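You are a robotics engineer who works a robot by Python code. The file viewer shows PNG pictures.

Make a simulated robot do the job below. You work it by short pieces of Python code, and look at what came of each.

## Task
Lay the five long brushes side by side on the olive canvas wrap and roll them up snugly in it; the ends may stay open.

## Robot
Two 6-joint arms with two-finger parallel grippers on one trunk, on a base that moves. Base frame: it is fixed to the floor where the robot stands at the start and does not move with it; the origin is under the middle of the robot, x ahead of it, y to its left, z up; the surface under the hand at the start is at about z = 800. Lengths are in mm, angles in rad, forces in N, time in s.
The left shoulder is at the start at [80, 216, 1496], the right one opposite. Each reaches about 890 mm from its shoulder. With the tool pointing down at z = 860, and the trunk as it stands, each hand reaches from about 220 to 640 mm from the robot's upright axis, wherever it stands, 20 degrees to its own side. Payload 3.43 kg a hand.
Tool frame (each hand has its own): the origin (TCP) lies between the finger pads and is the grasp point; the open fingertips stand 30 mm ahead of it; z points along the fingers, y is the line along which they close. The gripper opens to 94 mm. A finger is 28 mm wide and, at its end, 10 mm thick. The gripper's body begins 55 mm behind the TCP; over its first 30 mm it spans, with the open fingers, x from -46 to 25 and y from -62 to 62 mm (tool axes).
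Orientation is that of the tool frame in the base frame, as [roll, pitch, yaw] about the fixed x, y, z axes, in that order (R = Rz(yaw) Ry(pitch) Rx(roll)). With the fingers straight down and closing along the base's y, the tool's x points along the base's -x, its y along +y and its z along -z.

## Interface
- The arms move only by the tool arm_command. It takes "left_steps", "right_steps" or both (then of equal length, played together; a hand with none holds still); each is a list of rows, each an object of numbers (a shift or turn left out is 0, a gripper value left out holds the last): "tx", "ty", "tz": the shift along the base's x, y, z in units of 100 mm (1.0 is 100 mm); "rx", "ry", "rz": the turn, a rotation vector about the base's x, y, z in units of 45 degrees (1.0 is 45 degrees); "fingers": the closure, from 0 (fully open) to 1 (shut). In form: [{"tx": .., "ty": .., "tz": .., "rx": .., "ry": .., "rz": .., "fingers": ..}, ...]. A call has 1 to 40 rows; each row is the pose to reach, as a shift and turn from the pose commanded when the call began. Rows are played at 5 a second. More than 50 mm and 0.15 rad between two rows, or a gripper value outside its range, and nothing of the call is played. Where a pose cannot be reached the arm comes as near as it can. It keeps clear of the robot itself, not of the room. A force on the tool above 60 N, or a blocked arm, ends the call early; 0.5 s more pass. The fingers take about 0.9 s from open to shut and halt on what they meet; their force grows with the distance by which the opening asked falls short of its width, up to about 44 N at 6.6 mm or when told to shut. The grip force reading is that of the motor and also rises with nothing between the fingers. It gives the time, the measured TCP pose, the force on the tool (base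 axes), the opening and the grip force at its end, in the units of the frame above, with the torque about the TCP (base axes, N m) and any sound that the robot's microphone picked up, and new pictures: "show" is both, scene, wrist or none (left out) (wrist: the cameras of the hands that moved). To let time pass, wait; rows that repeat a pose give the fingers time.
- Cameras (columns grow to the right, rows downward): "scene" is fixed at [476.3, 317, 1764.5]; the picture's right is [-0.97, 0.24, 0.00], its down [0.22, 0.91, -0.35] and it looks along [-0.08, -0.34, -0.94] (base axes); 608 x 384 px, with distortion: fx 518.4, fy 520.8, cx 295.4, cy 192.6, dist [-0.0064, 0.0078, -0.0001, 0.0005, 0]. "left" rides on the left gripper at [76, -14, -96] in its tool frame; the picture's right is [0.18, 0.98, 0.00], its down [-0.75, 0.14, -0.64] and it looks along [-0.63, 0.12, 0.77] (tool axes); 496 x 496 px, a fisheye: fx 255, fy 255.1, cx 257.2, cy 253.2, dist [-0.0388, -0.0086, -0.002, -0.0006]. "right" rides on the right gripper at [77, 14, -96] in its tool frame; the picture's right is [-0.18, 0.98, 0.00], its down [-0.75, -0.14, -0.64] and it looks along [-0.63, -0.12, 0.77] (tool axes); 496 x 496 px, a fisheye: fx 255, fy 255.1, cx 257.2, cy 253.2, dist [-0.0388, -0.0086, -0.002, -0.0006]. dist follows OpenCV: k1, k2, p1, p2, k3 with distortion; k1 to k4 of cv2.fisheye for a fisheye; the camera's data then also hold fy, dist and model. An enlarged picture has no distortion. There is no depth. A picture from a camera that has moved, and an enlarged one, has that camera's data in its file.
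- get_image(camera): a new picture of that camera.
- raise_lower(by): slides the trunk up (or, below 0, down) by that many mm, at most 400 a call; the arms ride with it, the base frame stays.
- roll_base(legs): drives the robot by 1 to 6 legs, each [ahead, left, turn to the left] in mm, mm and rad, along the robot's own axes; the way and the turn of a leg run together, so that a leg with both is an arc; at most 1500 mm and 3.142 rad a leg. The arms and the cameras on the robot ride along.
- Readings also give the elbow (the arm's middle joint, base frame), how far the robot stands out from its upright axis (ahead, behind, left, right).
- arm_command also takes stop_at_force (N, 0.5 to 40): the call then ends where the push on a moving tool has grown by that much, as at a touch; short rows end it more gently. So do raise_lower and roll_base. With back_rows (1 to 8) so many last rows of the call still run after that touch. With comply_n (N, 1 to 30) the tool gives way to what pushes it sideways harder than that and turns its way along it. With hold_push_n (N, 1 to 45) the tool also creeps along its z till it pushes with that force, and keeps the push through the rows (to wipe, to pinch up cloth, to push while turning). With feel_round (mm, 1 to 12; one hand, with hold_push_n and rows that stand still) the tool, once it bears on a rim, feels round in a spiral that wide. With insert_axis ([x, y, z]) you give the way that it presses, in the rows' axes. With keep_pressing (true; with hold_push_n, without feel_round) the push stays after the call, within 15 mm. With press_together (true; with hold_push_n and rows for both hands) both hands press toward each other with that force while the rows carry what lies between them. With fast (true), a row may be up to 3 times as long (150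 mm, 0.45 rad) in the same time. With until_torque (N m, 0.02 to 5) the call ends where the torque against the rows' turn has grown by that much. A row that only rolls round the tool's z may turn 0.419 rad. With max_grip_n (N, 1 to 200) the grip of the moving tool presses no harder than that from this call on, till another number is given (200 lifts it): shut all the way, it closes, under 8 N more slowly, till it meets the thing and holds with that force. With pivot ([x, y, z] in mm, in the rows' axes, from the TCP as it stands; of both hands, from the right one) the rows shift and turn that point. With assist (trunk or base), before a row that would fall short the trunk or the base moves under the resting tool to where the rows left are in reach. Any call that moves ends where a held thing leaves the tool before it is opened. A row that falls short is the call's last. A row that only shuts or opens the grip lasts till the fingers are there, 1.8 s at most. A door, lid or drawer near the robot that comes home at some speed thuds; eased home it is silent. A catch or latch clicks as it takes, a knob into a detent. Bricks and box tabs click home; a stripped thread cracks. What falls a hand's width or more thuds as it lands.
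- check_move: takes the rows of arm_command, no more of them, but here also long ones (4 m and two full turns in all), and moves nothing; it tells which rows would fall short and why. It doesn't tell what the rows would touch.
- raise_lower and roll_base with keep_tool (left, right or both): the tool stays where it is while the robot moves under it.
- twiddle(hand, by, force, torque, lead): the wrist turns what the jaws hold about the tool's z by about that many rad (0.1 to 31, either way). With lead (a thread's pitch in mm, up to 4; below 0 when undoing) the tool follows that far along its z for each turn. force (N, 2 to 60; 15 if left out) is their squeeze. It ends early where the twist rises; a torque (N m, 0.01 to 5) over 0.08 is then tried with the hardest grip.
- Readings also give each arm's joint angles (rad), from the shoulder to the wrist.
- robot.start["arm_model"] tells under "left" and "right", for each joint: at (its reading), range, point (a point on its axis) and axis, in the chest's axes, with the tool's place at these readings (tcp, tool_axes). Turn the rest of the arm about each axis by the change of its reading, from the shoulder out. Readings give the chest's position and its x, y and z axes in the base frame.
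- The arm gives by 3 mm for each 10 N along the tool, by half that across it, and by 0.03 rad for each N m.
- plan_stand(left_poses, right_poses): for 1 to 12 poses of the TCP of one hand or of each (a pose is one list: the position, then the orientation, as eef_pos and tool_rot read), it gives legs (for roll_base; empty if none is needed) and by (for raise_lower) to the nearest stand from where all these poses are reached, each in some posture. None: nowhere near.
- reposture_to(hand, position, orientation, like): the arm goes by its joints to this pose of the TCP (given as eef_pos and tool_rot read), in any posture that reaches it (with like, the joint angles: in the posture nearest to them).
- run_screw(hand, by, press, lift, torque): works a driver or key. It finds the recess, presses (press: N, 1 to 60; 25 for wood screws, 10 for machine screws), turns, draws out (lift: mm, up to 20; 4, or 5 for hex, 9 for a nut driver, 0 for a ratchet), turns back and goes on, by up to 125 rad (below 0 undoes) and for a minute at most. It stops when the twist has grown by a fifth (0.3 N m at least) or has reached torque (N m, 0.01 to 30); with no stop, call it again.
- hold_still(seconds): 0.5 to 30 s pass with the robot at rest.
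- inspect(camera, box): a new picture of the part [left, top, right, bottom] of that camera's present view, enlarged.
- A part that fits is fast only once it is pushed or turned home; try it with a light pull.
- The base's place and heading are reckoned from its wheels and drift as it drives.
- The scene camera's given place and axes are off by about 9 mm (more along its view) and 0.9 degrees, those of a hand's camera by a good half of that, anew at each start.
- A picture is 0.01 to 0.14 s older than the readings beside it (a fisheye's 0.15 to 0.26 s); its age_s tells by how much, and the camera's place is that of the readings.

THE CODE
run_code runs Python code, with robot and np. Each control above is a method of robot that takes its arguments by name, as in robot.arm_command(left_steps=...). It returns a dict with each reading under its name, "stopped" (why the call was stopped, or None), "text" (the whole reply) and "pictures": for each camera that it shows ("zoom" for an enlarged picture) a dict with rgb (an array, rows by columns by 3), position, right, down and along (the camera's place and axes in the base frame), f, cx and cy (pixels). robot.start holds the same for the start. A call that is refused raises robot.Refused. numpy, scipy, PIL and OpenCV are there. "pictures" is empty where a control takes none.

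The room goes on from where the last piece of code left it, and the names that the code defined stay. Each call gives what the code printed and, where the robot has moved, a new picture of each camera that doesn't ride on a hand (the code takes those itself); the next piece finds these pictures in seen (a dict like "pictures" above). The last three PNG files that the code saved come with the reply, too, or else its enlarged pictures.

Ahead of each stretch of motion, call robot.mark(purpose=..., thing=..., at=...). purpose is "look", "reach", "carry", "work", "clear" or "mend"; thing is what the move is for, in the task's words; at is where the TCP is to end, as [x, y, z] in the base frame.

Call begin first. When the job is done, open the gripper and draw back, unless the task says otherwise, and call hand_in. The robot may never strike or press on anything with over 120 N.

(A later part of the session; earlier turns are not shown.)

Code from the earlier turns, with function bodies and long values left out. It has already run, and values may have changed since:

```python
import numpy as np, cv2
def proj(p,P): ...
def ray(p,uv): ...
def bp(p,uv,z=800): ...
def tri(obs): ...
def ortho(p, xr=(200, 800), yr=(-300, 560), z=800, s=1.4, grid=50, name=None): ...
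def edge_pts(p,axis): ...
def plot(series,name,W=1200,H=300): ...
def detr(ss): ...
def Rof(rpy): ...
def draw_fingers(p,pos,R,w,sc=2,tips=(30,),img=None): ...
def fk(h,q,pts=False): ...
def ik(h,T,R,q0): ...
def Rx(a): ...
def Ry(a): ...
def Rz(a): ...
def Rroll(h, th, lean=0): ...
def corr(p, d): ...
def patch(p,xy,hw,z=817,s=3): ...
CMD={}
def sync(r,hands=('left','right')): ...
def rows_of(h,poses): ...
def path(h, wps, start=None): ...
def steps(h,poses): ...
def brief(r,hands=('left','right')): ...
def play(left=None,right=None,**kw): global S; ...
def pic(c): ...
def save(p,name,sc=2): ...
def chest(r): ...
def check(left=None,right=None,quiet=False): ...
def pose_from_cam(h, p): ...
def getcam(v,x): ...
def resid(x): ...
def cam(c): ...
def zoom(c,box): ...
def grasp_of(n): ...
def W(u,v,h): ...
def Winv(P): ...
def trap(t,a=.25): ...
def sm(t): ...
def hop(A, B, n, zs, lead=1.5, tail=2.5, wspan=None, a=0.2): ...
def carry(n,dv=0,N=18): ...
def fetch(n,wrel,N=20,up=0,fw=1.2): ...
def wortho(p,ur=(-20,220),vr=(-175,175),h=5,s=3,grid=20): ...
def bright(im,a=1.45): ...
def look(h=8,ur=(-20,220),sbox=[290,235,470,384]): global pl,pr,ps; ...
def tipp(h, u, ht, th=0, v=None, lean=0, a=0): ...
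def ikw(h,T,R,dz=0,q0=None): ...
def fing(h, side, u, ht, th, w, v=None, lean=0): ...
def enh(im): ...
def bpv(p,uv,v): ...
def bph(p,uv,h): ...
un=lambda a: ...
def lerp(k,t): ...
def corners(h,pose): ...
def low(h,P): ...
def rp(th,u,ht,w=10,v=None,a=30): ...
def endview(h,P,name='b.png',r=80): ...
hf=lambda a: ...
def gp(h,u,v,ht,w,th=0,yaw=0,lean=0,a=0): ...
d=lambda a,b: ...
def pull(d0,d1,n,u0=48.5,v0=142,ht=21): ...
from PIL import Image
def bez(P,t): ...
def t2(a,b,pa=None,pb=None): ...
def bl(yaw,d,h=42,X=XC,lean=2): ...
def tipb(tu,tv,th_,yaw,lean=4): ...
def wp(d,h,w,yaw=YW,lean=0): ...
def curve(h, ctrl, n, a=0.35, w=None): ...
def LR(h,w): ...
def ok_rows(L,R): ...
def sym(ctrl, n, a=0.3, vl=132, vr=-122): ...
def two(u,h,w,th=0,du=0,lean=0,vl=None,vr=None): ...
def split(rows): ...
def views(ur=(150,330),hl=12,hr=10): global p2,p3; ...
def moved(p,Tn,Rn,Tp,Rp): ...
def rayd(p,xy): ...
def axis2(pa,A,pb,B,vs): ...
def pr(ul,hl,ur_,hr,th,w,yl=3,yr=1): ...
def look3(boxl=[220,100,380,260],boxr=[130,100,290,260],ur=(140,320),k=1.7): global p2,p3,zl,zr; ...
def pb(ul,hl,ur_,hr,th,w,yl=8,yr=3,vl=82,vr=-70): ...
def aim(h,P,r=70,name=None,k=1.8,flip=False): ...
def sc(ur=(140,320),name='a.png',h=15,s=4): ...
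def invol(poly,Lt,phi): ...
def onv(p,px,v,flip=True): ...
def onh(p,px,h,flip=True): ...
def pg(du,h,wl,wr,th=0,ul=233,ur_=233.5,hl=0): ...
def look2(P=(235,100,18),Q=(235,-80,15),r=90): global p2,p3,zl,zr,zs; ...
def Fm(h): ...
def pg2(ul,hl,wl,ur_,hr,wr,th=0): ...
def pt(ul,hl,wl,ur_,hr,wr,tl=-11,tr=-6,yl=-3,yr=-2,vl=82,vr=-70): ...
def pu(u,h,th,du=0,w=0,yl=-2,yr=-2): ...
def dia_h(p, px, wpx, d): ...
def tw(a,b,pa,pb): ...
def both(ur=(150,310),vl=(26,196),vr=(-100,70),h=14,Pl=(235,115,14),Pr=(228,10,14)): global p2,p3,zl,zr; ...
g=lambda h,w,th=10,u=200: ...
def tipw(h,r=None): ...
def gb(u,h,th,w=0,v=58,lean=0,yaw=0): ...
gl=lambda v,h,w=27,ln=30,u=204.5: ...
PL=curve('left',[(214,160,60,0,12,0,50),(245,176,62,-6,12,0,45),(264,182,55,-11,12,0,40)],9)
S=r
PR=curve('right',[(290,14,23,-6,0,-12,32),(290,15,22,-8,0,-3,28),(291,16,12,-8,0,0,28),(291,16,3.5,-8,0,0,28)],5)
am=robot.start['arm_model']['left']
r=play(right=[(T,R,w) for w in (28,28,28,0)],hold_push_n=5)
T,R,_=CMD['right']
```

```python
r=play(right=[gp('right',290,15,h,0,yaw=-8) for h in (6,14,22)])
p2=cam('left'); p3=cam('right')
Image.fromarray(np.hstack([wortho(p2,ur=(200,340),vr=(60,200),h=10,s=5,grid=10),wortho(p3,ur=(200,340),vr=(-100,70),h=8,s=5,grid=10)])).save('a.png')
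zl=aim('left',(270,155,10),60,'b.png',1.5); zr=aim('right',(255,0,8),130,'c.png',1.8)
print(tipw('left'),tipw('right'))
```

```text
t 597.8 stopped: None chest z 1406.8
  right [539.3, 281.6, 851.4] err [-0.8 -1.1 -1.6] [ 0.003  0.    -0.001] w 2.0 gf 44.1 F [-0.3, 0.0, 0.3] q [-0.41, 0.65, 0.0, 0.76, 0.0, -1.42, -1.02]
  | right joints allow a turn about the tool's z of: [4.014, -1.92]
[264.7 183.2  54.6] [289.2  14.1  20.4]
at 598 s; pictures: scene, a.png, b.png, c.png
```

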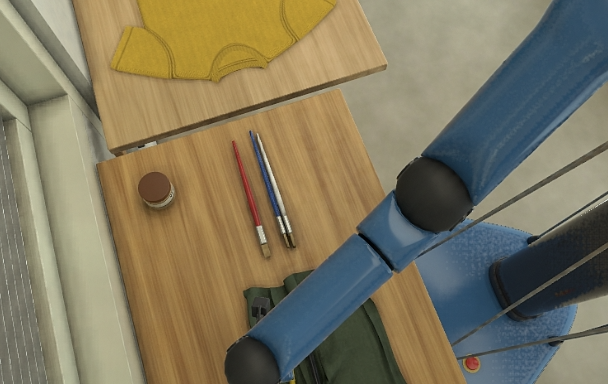

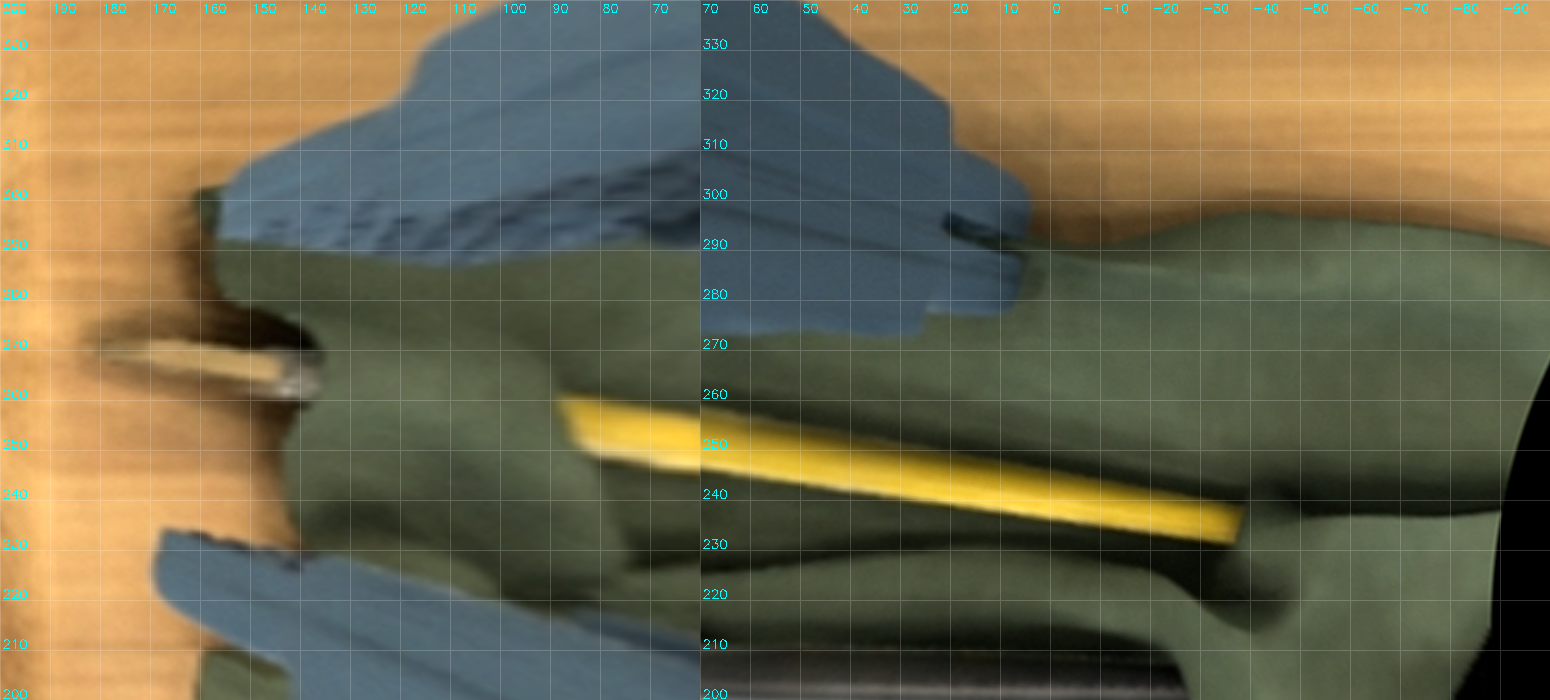

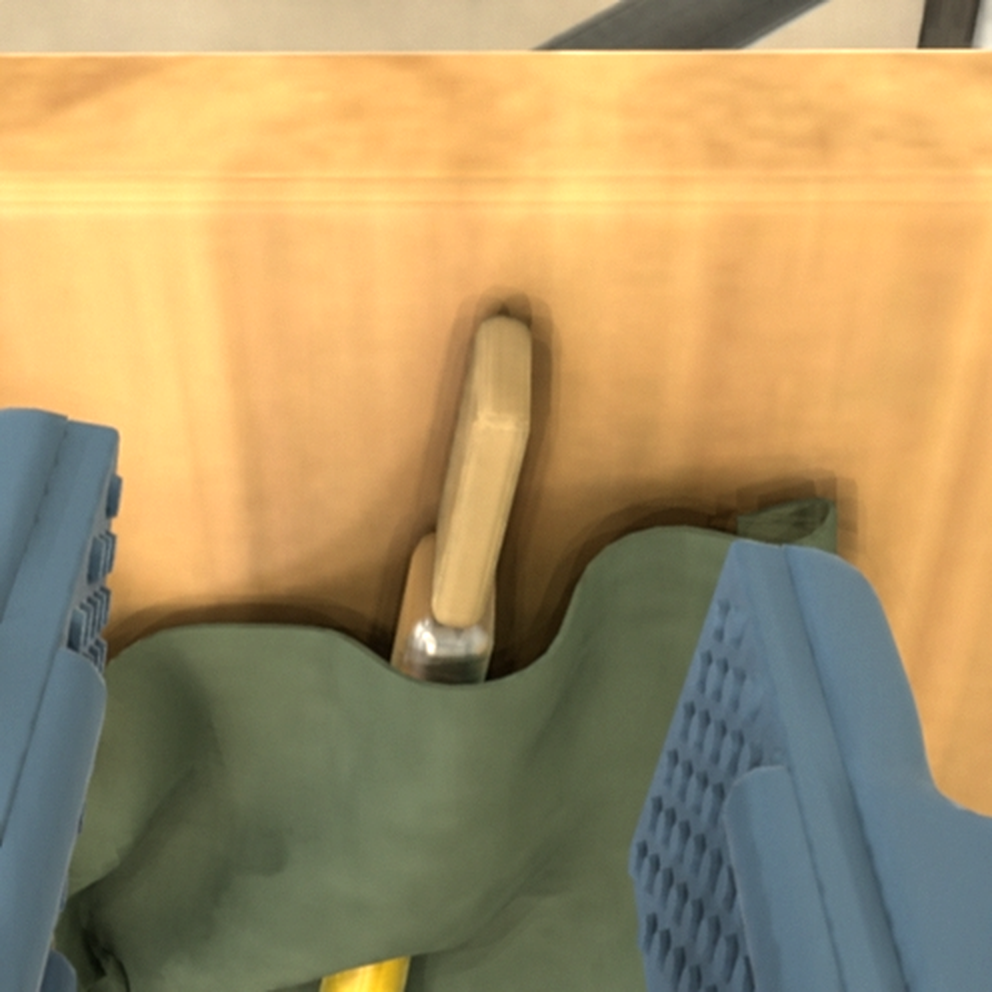

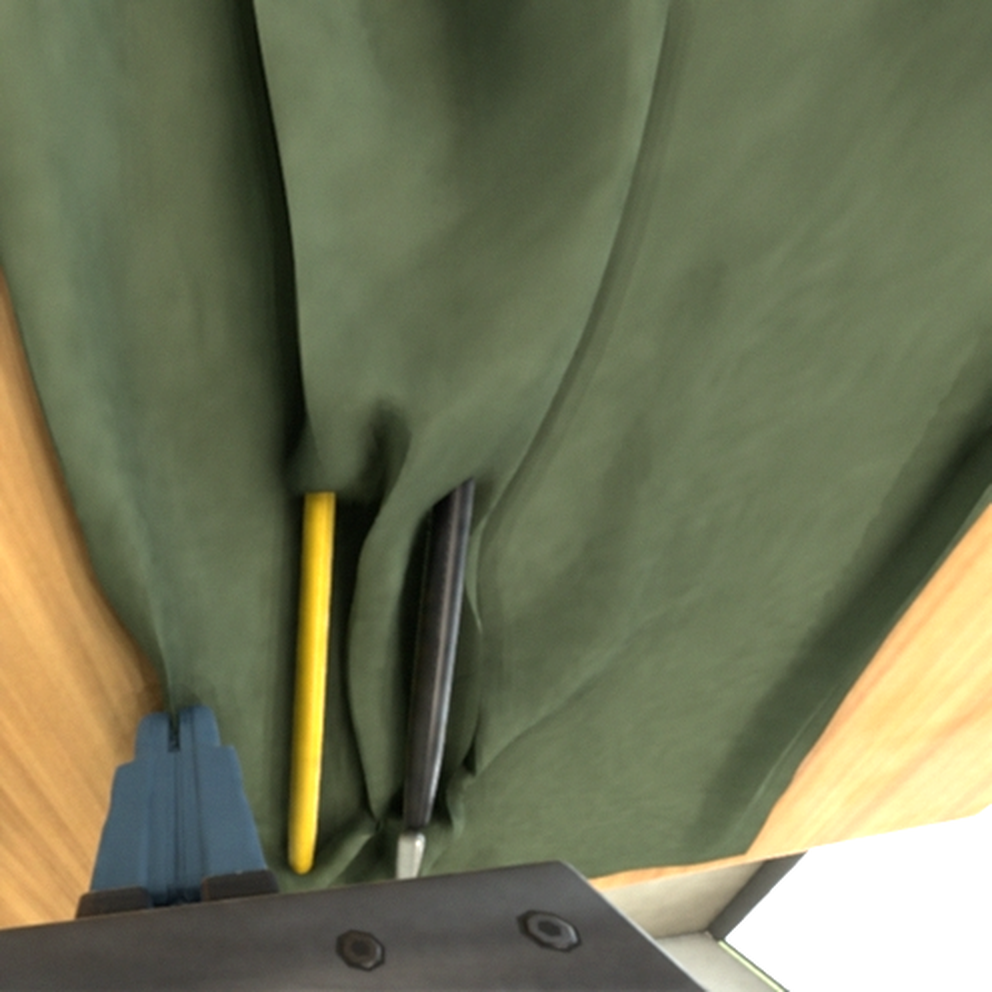

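```python
p2=cam('left'); Image.fromarray(p2['rgb']).resize((992,992),Image.LANCZOS).save('a.png')
robot.mark(purpose='mend',thing='yellow long brush',at=gp('left',268,163,3,0,yaw=-9)[0].round(0).tolist())
PL=curve('left',[(264.7,183,55,-11,12,0,40),(267,167,42,-9,2,0,16),(267.5,163,32,-9,0,0,15),(267.5,163,21,-9,0,0,15)],6)
if check(left=PL,quiet=True): r=play(left=PL)
print(tipw('left'))
zl=aim('left',(268,163,10),50,'b.png',1.5)
p2=cam('left'); Image.fromarray(wortho(p2,ur=(230,310),vr=(110,200),h=15,s=9,grid=10)).save('c.png')
```

```text
t 599.3 stopped: None chest z 1408.1
  left [504.3, 428.9, 850.8] err [-2.2  0.3 -1.2] [0.    0.003 0.001] w 15.4 gf 0.1 F [0.6, -1.4, 0.4] q [-0.12, 0.39, 0.0, 1.2, 0.0, -1.59, -1.61]
  | left joints allow a turn about the tool's z of: [1.396, -4.538]
[265.2 163.5  19.8]
at 599 s; pictures: scene, a.png, b.png, c.png
```

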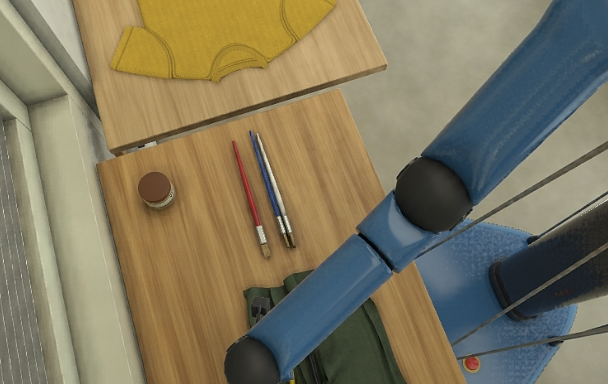

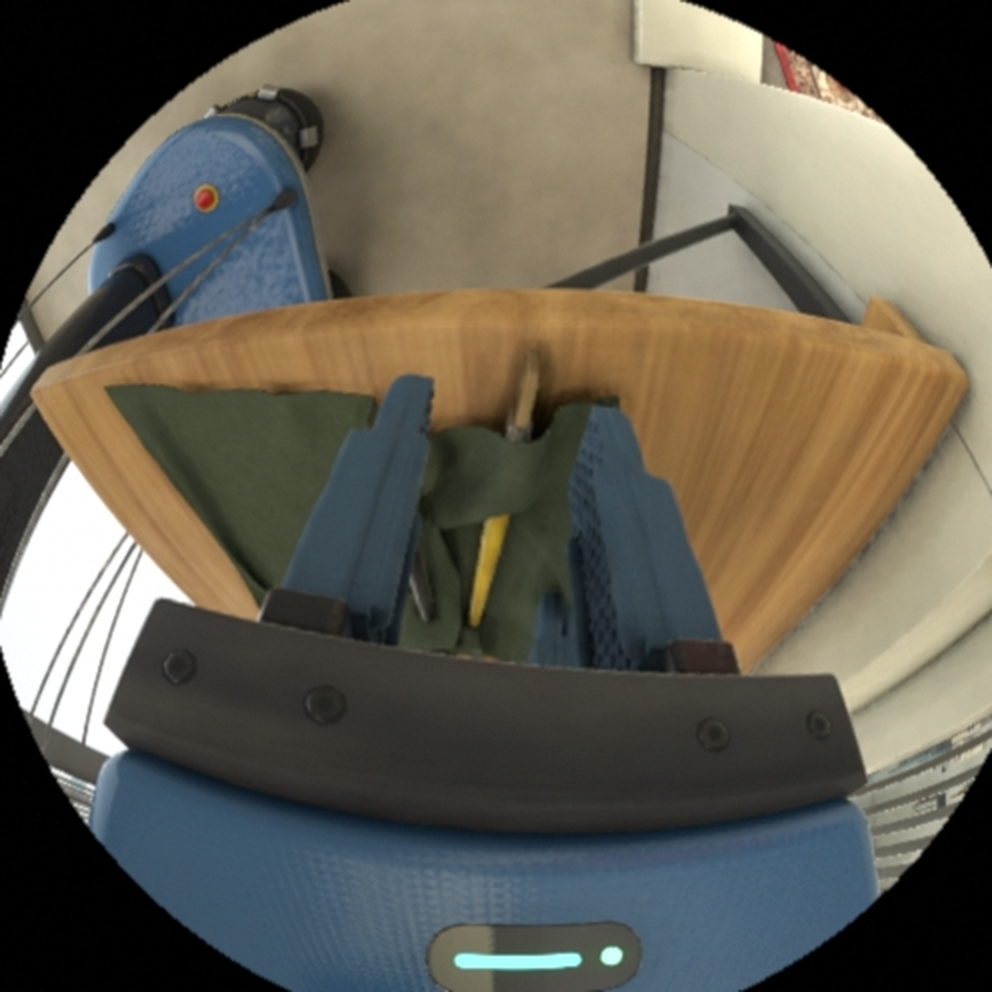

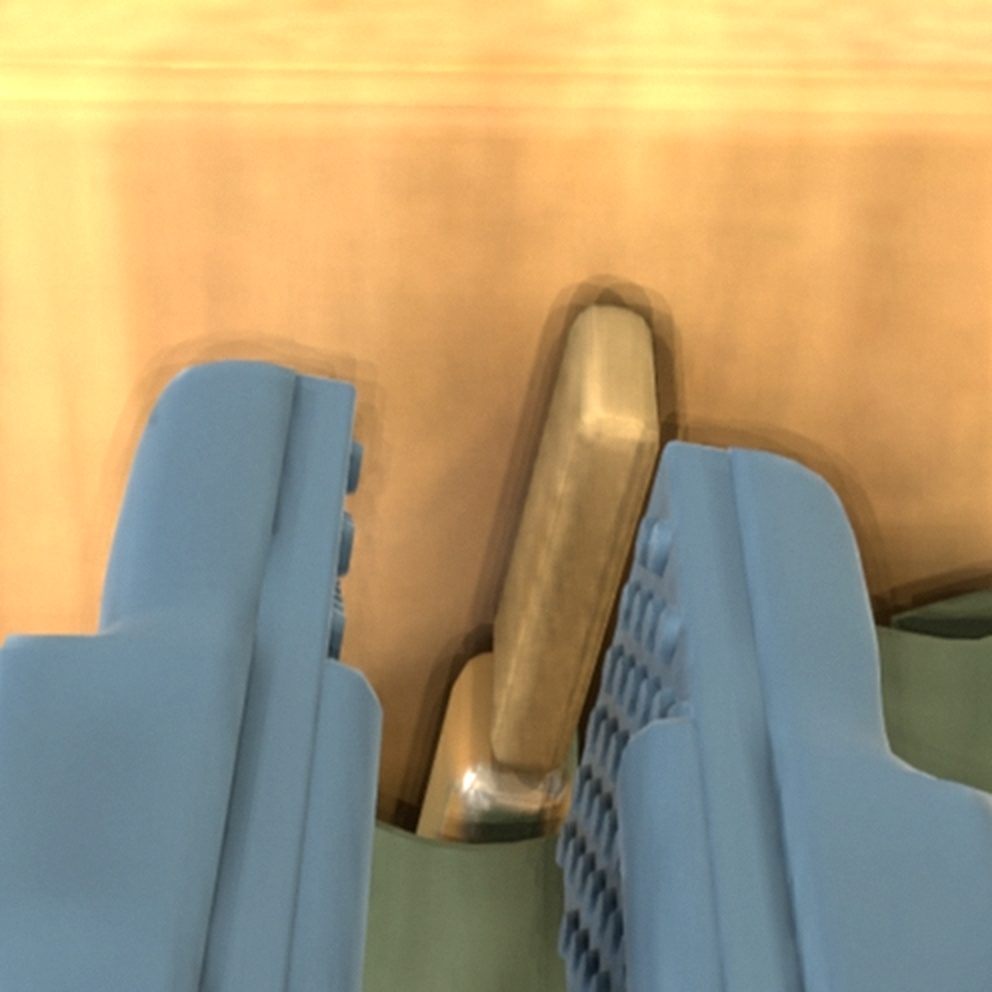

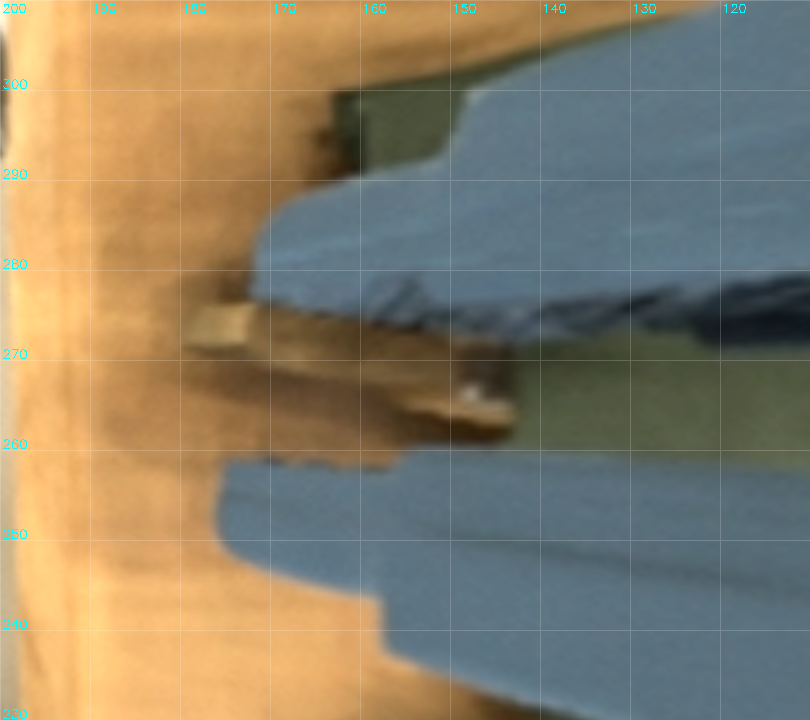

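```python
r=play(left=[gp('left',u,163.5,h,w,yaw=-9) for u,h,w in ((271.5,18,15),(271.5,11,15),(271.5,5,15),(271.5,3.5,15),(271.5,3.5,0),(271.5,3.5,0))])
print(tipw('left'))
d=np.array([np.sin(np.radians(9)),np.cos(np.radians(9))])
def st(s,hr,sr=0,hl=7):
    return gp('left',271.5+d[0]*s,163.5+d[1]*s,hl,0,yaw=-9),gp('right',290-d[0]*sr,15-d[1]*sr,hr,0,yaw=-8)
if S['left_grip_width']>2.5:
    L,Rr=split([st(3,24),st(8,29),st(13,34),st(18,39),st(23,43),st(28,45)])
    if check(left=L,right=Rr,quiet=True): r=play(left=L,right=Rr)
zl=aim('left',(262,90,12),80,'b.png',1.6); zr=aim('right',(255,10,8),130,'c.png',1.8)
```

```text
t 601.3 stopped: None chest z 1408.1
  left [508.9, 430.9, 833.7] err [-1.6  1.5 -0.8] [0.    0.003 0.001] w 3.9 gf 43.8 F [0.7, 0.6, -0.4] q [-0.12, 0.41, 0.0, 1.11, 0.0, -1.52, -1.61]
  | left joints allow a turn about the tool's z of: [1.396, -4.538]
[270.  165.1   2.7]
t 603.0 stopped: None chest z 1408.1
  left [511.5, 458.7, 837.4] err [-1.3  1.4 -0.6] [-0.002 -0.     0.003] w 3.9 gf 43.6 F [-0.4, -0.9, 1.3] q [-0.06, 0.42, 0.0, 1.12, 0.0, -1.54, -1.67]
  right [539.4, 280.7, 874.2] err [-0.7 -2.  -1.8] [ 0.003  0.002 -0.001] w 2.0 gf 43.7 F [-1.0, 1.4, -0.6] q [-0.41, 0.63, 0.0, 0.88, 0.0, -1.51, -1.02]
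  | left joints allow a turn about the tool's z of: [1.222, -4.538]
  | right joints allow a turn about the tool's z of: [4.014, -1.92]
at 604 s; pictures: scene, b.png, c.png
```

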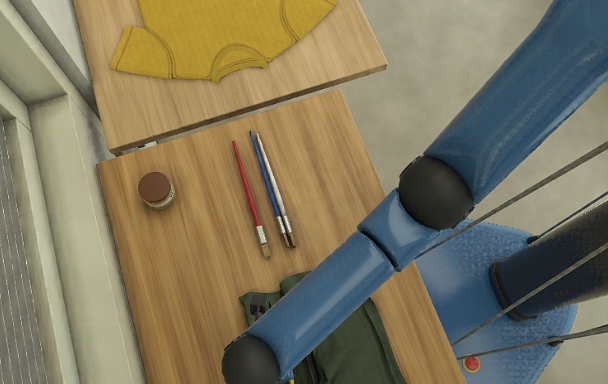

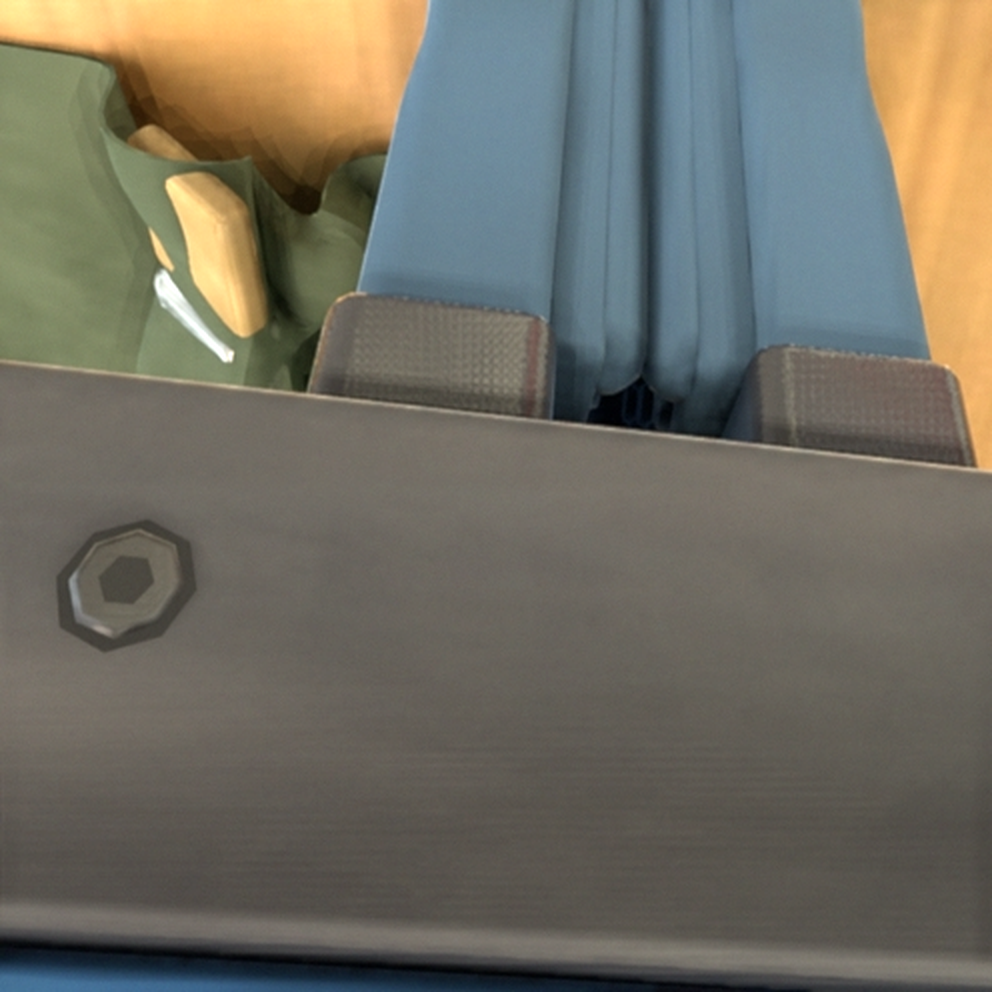

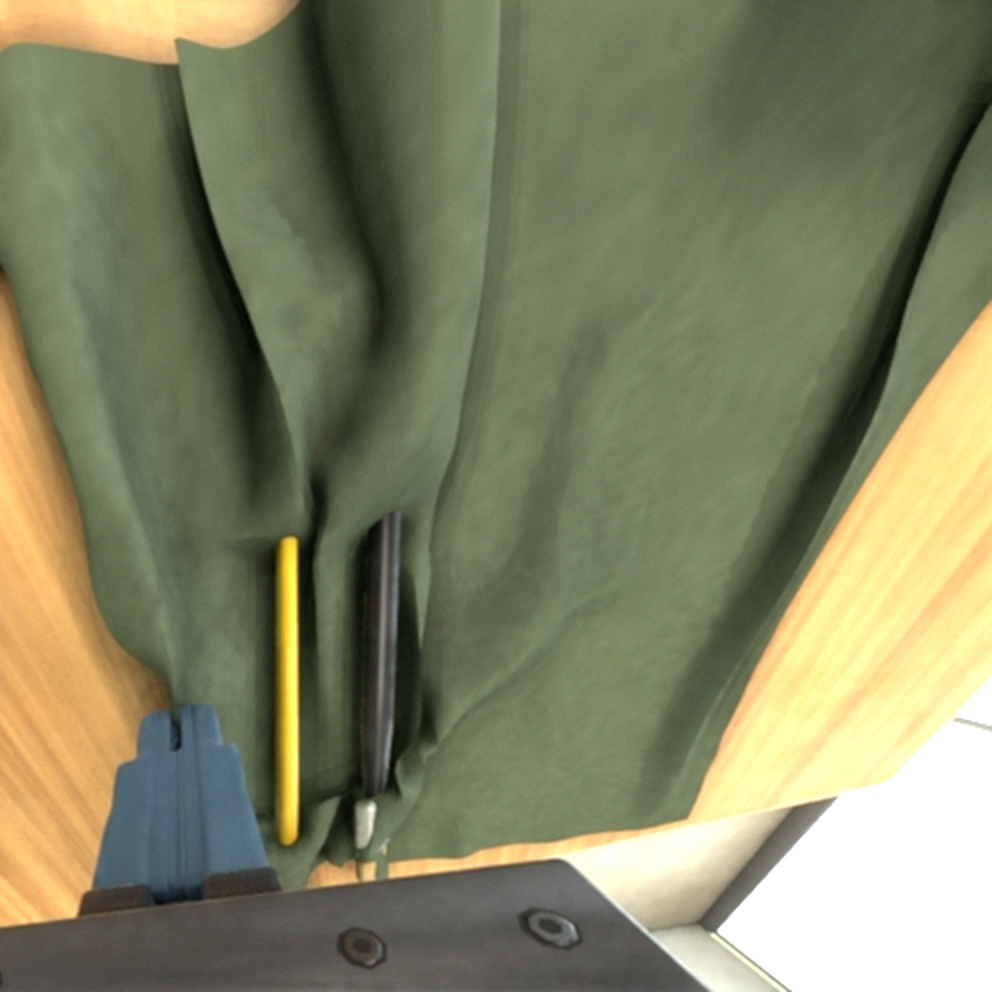

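```python
s=28;sr=0
for k in range(4):
    rows=[st(s+5*i,45,sr+2.0*i) for i in range(1,7)]
    L,Rr=split(rows)
    if not check(left=L,right=Rr,quiet=True): break
    r=play(left=L,right=Rr); s+=30; sr+=12
    if max(np.linalg.norm(Fm('left')),np.linalg.norm(Fm('right')))>6 or r['stopped']: break
print(s,sr,tipw('left'),tipw('right'))
p2=cam('left'); p3=cam('right')
Image.fromarray(bright(p2['rgb'],1.4)).resize((992,992),Image.LANCZOS).save('b.png')
zr=aim('right',(255,40,8),110,'c.png',1.8)
```

```text
t 608.4 stopped: None chest z 1408.1
  left [514.2, 488.1, 837.2] err [-1.   0.9 -0.8] [-0.002 -0.     0.005] w 3.9 gf 43.9 F [0.3, -1.6, 0.3] q [0.0, 0.43, 0.0, 1.09, 0.0, -1.52, -1.73]
  right [539.1, 269.6, 873.7] err [ 0.  -1.1 -2.3] [ 0.004  0.002 -0.001] w 2.0 gf 43.4 F [0.4, 1.8, -1.6] q [-0.39, 0.6, 0.0, 0.93, 0.0, -1.53, -1.04]
  | left joints allow a turn about the tool's z of: [1.222, -4.712]
  | right joints allow a turn about the tool's z of: [4.014, -1.92]
t 610.1 stopped: None chest z 1408.1
  left [516.6, 518.1, 837.3] err [-1.1  1.  -0.7] [-0.002 -0.     0.003] w 3.9 gf 43.9 F [0.4, -0.3, 0.5] q [0.06, 0.45, 0.0, 1.06, 0.0, -1.52, -1.78]
  right [537.9, 258.4, 874.1] err [-0.2 -0.4 -1.9] [ 0.003  0.002 -0.001] w 2.0 gf 43.8 F [-0.4, 0.9, -0.8] q [-0.38, 0.58, 0.0, 0.97, 0.0, -1.55, -1.05]
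  | left joints allow a turn about the tool's z of: [1.222, -4.712]
  | right joints allow a turn about the tool's z of: [4.014, -1.92]
t 611.8 stopped: None chest z 1408.1
  left [518.5, 546.6, 838.0] err [-1.6 -0.4  0. ] [ 0.001  0.    -0.003] w 3.9 gf 44.2 F [0.0, -0.6, 0.3] q [0.12, 0.48, 0.0, 1.03, -0.0, -1.5, -1.85]
  right [537.5, 246.0, 873.3] err [ 0.4 -0.8 -2.7] [ 0.003  0.    -0.001] w 2.0 gf 43.9 F [-0.1, 0.3, -0.5] q [-0.36, 0.56, 0.0, 1.01, 0.0, -1.56, -1.07]
  | left joints allow a turn about the tool's z of: [1.047, -4.712]
  | right joints allow a turn about the tool's z of: [4.014, -1.92]
t 613.6 stopped: None chest z 1408.1
  left [522.4, 576.2, 837.6] err [-0.2 -0.7 -0.4] [ 0.003  0.    -0.003] w 3.9 gf 43.5 F [-1.0, -0.8, 0.4] q [0.17, 0.51, 0.0, 0.96, -0.0, -1.48, -1.9]
  right [536.1, 234.2, 874.4] err [-0.  -0.7 -1.6] [ 0.003  0.    -0.001] w 2.0 gf 43.5 F [0.1, 0.3, 0.0] q [-0.34, 0.53, 0.0, 1.05, 0.0, -1.58, -1.09]
  | left joints allow a turn about the tool's z of: [1.047, -4.887]
  | right joints allow a turn about the tool's z of: [4.014, -1.92]
148 48 [294.4 309.1   6.6] [282.4 -33.   43.4]
at 614 s; pictures: scene, b.png, c.png
```

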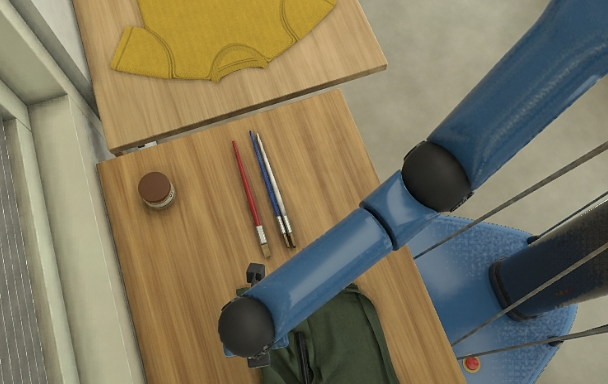

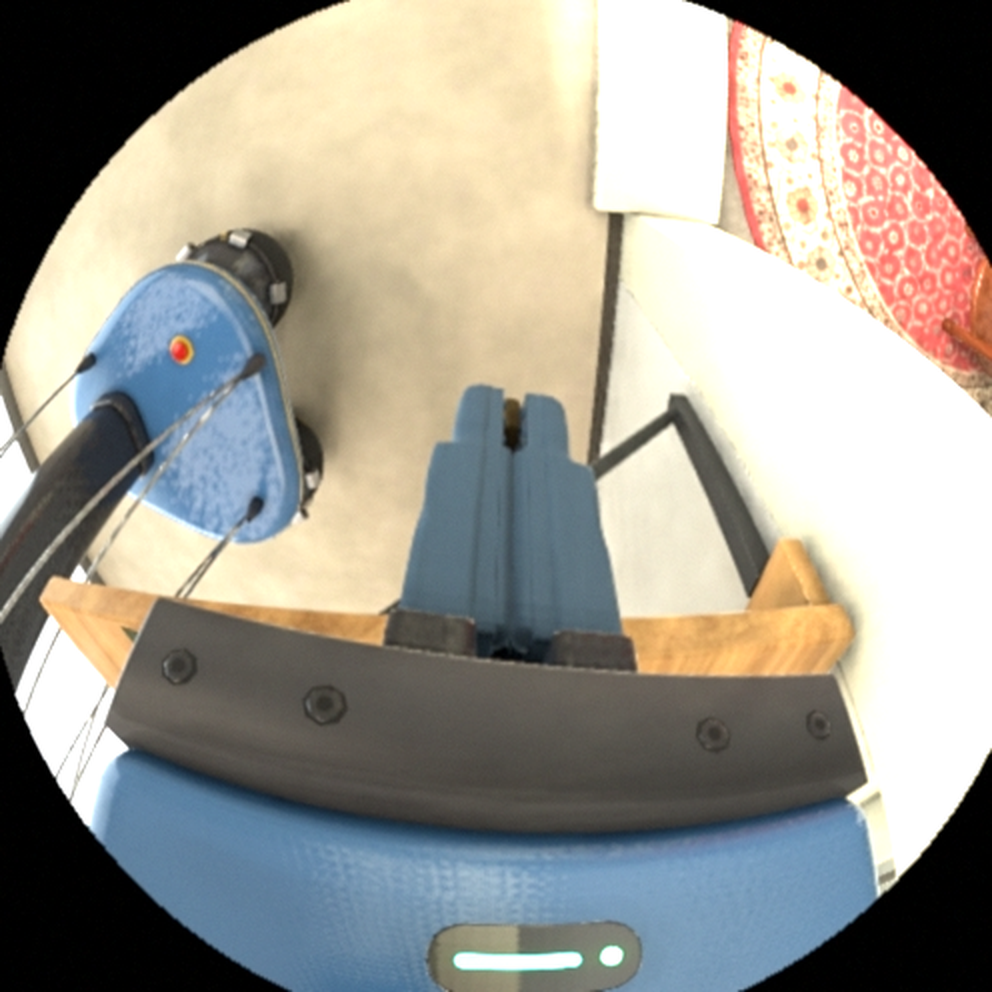

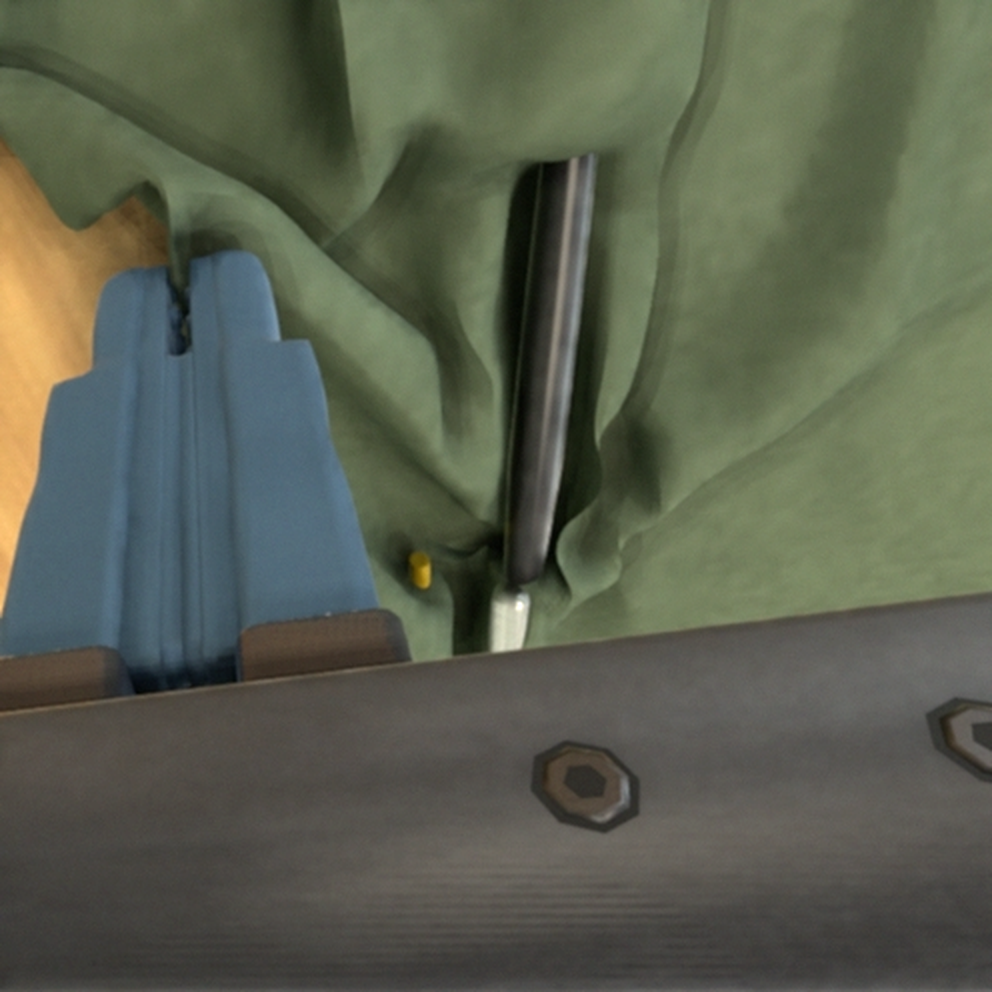

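```python
L=[st(148+12*i,45)[0] for i in range(1,7)]
T=gp('left',271.5+d[0]*222,163.5+d[1]*222,14,0,yaw=-9); L.append(T)
L.append(gp('left',312,383,30,0,yaw=-8))
if check(left=L,quiet=True): r=play(left=L)
print(tipw('left'))
p3=cam('right'); Image.fromarray(bright(p3['rgb'],1.7)).resize((992,992),Image.LANCZOS).save('b.png')
zr=aim('right',(250,60,8),100,'c.png',1.8)
```

```text
t 617.3 stopped: None chest z 1408.1
  left [533.6, 652.2, 861.5] err [-0.8  0.9  0.5] [ 0.003 -0.002 -0.   ] w 3.9 gf 43.7 F [1.2, 1.2, -0.3] q [0.3, 0.63, 0.0, 0.83, -0.0, -1.46, -2.01]
  | left joints allow a turn about the tool's z of: [0.873, -4.887]
[311.3 384.   30.5]
at 617 s; pictures: scene, b.png, c.png
```

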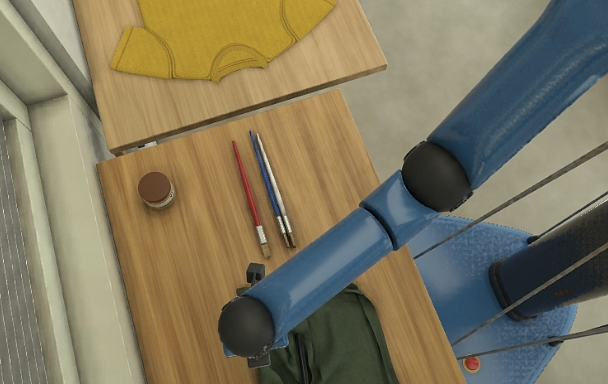

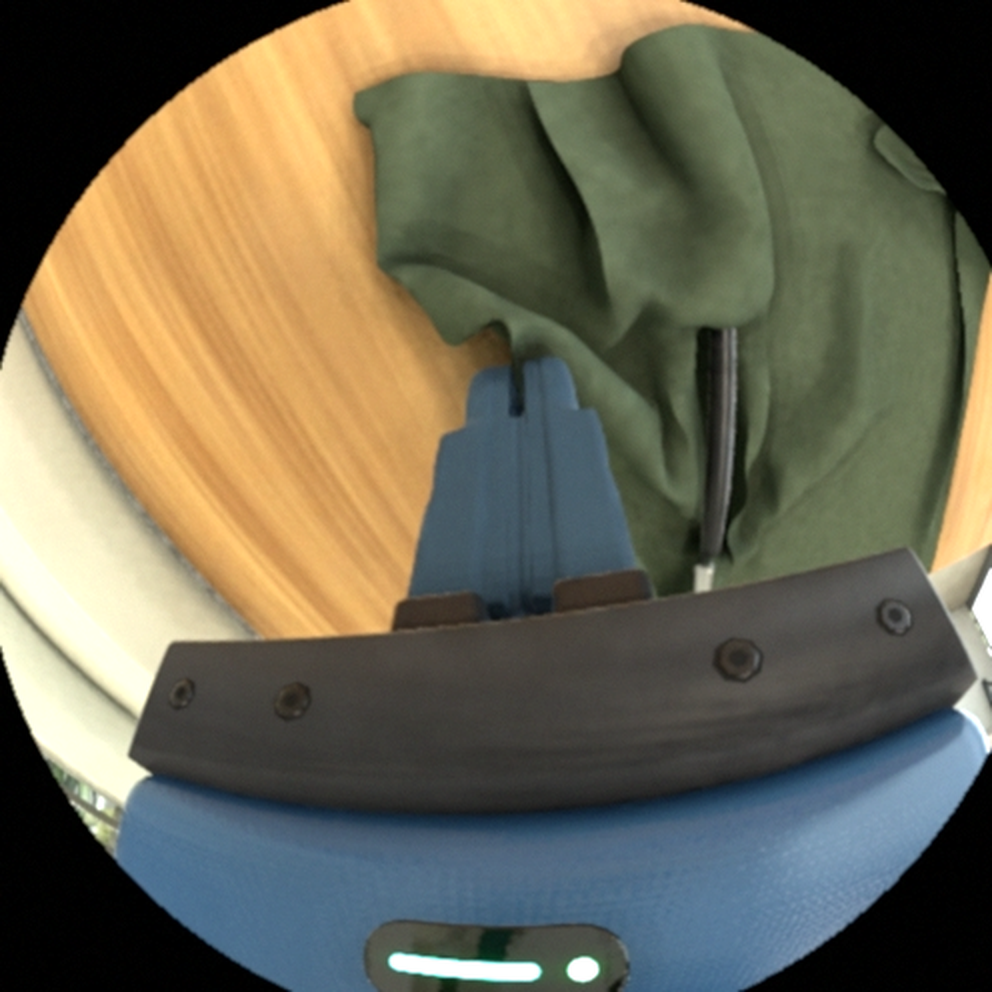

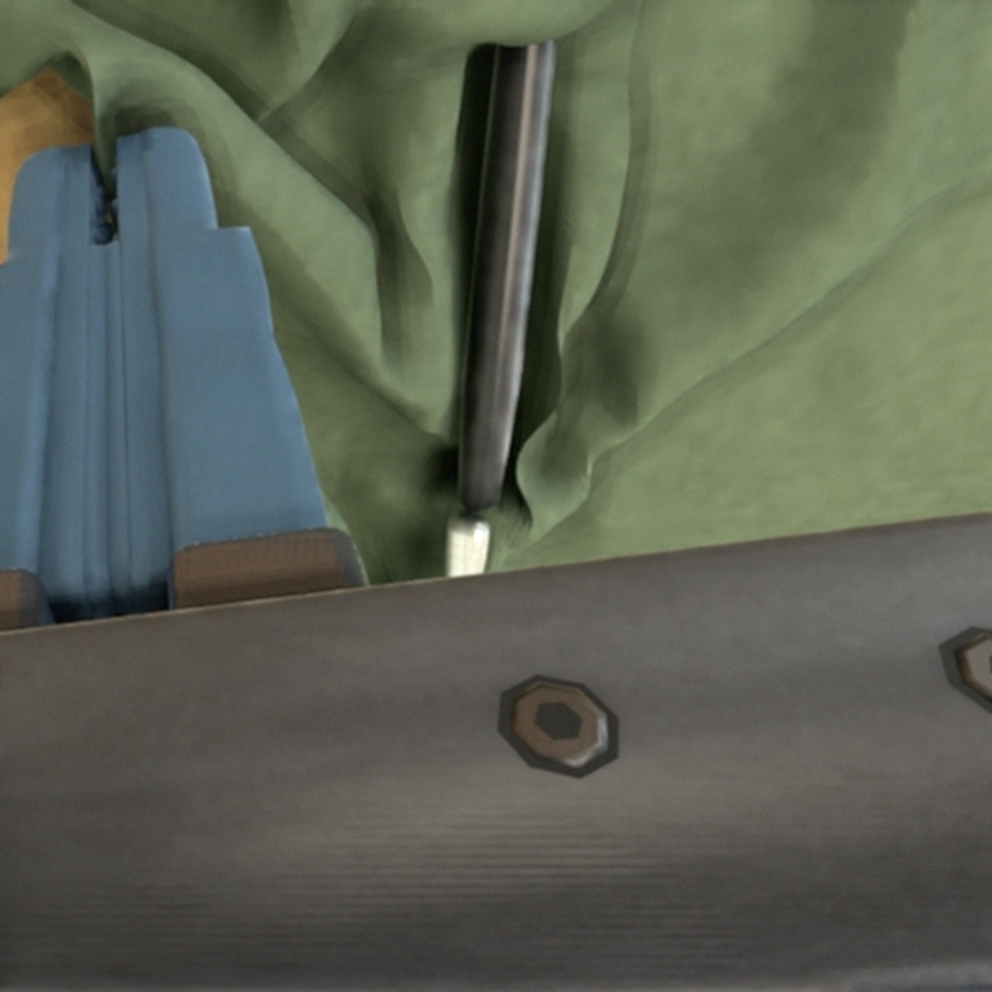

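```python
robot.mark(purpose='mend',thing='yellow long brush',at=gp('left',408,160,3.5,0)[0].round(0).tolist())
L=curve('left',[(312,383,30,-8,0,0,0),(370,340,45,-2,0,0,0),(406,220,42,0,0,0,0),(408,160,30,0,0,0,0),(408,160,8,0,0,0,0)],13)
L+=[gp('left',408,160,4,0),gp('left',408,160,3.5,0)]
if check(left=L): r=play(left=L)
print(tipw('left'))
zs=zoom('scene',[120,264,300,384]); Image.fromarray(wortho(zs,ur=(280,480),vr=(-130,60),h=5,s=4,grid=20)).save('a.png')
```

```text
check 15 [(33.4, 0.023)] left hand would fall short: row 6, 7, 8, 9, 10, 11, 12, 13, 14, 15 (row 6: the arm is stretched; short by 34.0 mm and 0.017 rad; the last pose is in reach with the trunk moved by -150.0 mm; with assist the robot looks for a place from which the rows are in reach)
[311.3 384.   30.5]
at 617 s; pictures: scene, a.png
```

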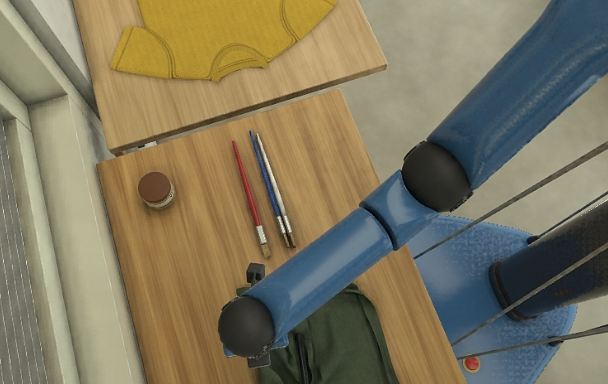

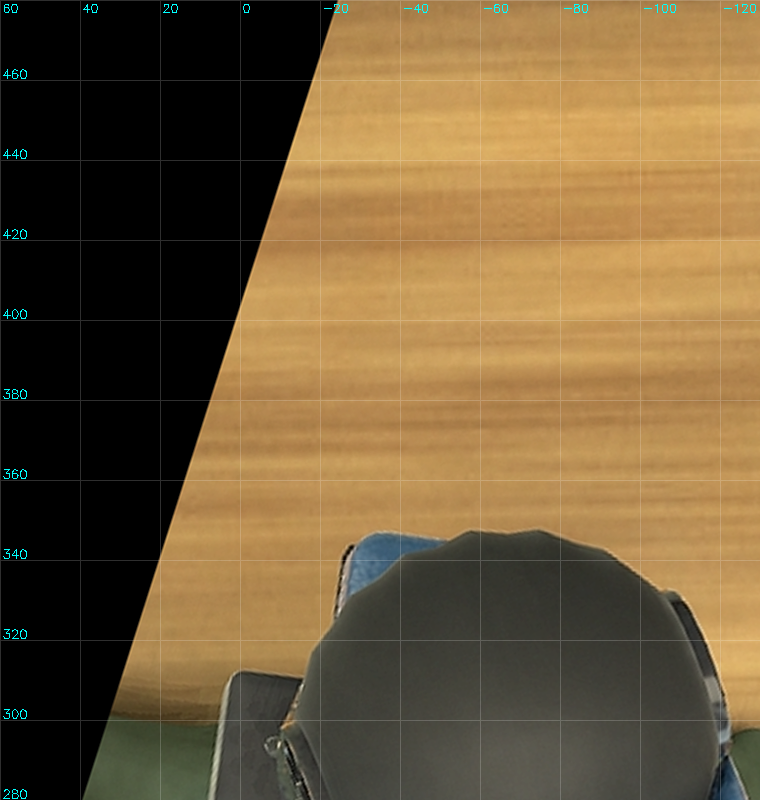

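```python
robot.mark(purpose='mend',thing='yellow long brush',at=gp('left',385,160,4.5,0,th=-12)[0].round(0).tolist())
L=curve('left',[(312,383,30,-8,0,0,0),(350,330,45,0,0,-10,0),(383,220,42,0,0,-12,0),(385,160,30,0,0,-12,0),(385,160,9,0,0,-12,0)],13)
L+=[gp('left',385,160,5.5,0,th=-12),gp('left',385,160,4.8,0,th=-12)]
print(low('left',L[-1:]))
if check(left=L): r=play(left=L)
print(tipw('left'))
zs=zoom('scene',[140,264,320,384]); Image.fromarray(wortho(zs,ur=(280,480),vr=(-130,60),h=5,s=4,grid=20)).save('a.png')
```

```text
[3.3]
check 15 [(31.7, 0.045)] every row is in reach
t 620.7 stopped: None chest z 1408.1
  left [617.0, 434.5, 834.4] err [-0.7  0.6 -0.7] [-0.005 -0.005  0.003] w 3.9 gf 43.9 F [-0.1, 0.2, -1.5] q [-0.11, 0.7, 0.0, 0.6, -0.02, -1.09, -1.45]
  | left joints allow a turn about the tool's z of: [1.571, -4.363]
[384.5 160.5   4.1]
at 621 s; pictures: scene, a.png
```

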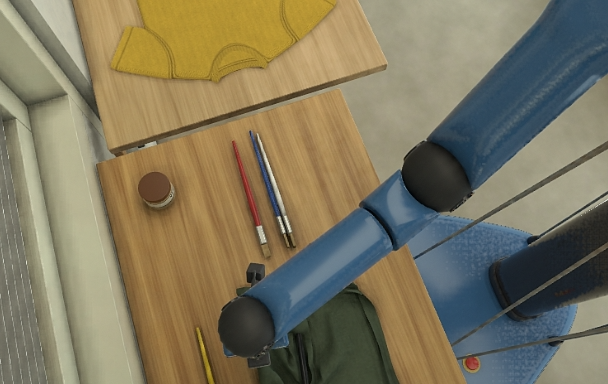

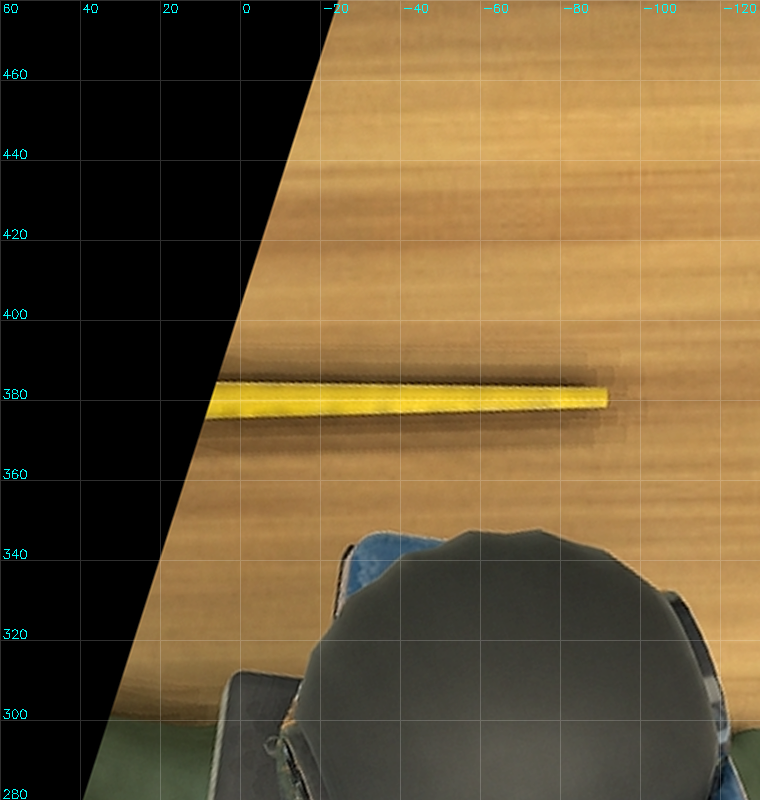

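```python
r=play(left=[gp('left',385,160,4.8,16,th=-12)]*2)
robot.mark(purpose='mend',thing='black long brush',at=gp('left',228,160,55,40,lean=10)[0].round(0).tolist())
L=curve('left',[(385,160,4.8,0,0,-12,16),(380,162,60,0,0,-12,20),(290,168,66,0,6,-4,40),(232,168,55,-3,10,0,45)],9)
if check(left=L,quiet=True): r=play(left=L)
print(tipw('left'))
both(ur=(150,330),vl=(26,196),vr=(-130,70),h=10,Pl=(225,120,12),Pr=(225,-20,8))
```

```text
t 622.1 stopped: None chest z 1408.1
  left [617.8, 432.3, 834.8] err [ 0.1 -1.6 -0.3] [-0.005 -0.003  0.003] w 16.2 gf 0.1 F [-0.7, 0.8, -0.1] q [-0.11, 0.71, 0.0, 0.59, -0.02, -1.09, -1.45]
  | left joints allow a turn about the tool's z of: [1.571, -4.363]
t 624.3 stopped: None chest z 1408.1
  left [468.4, 437.1, 885.3] err [-2.2  1.  -0.2] [-0.006 -0.003  0.001] w 44.7 gf 0.1 F [-0.5, -0.1, 0.0] q [-0.02, 0.27, 0.0, 1.47, 0.18, -1.75, -1.57]
  | left joints allow a turn about the tool's z of: [1.396, -4.538]
[229.9 168.9  54.8]
at 625 s; pictures: scene, a.png, b.png, c.png
```

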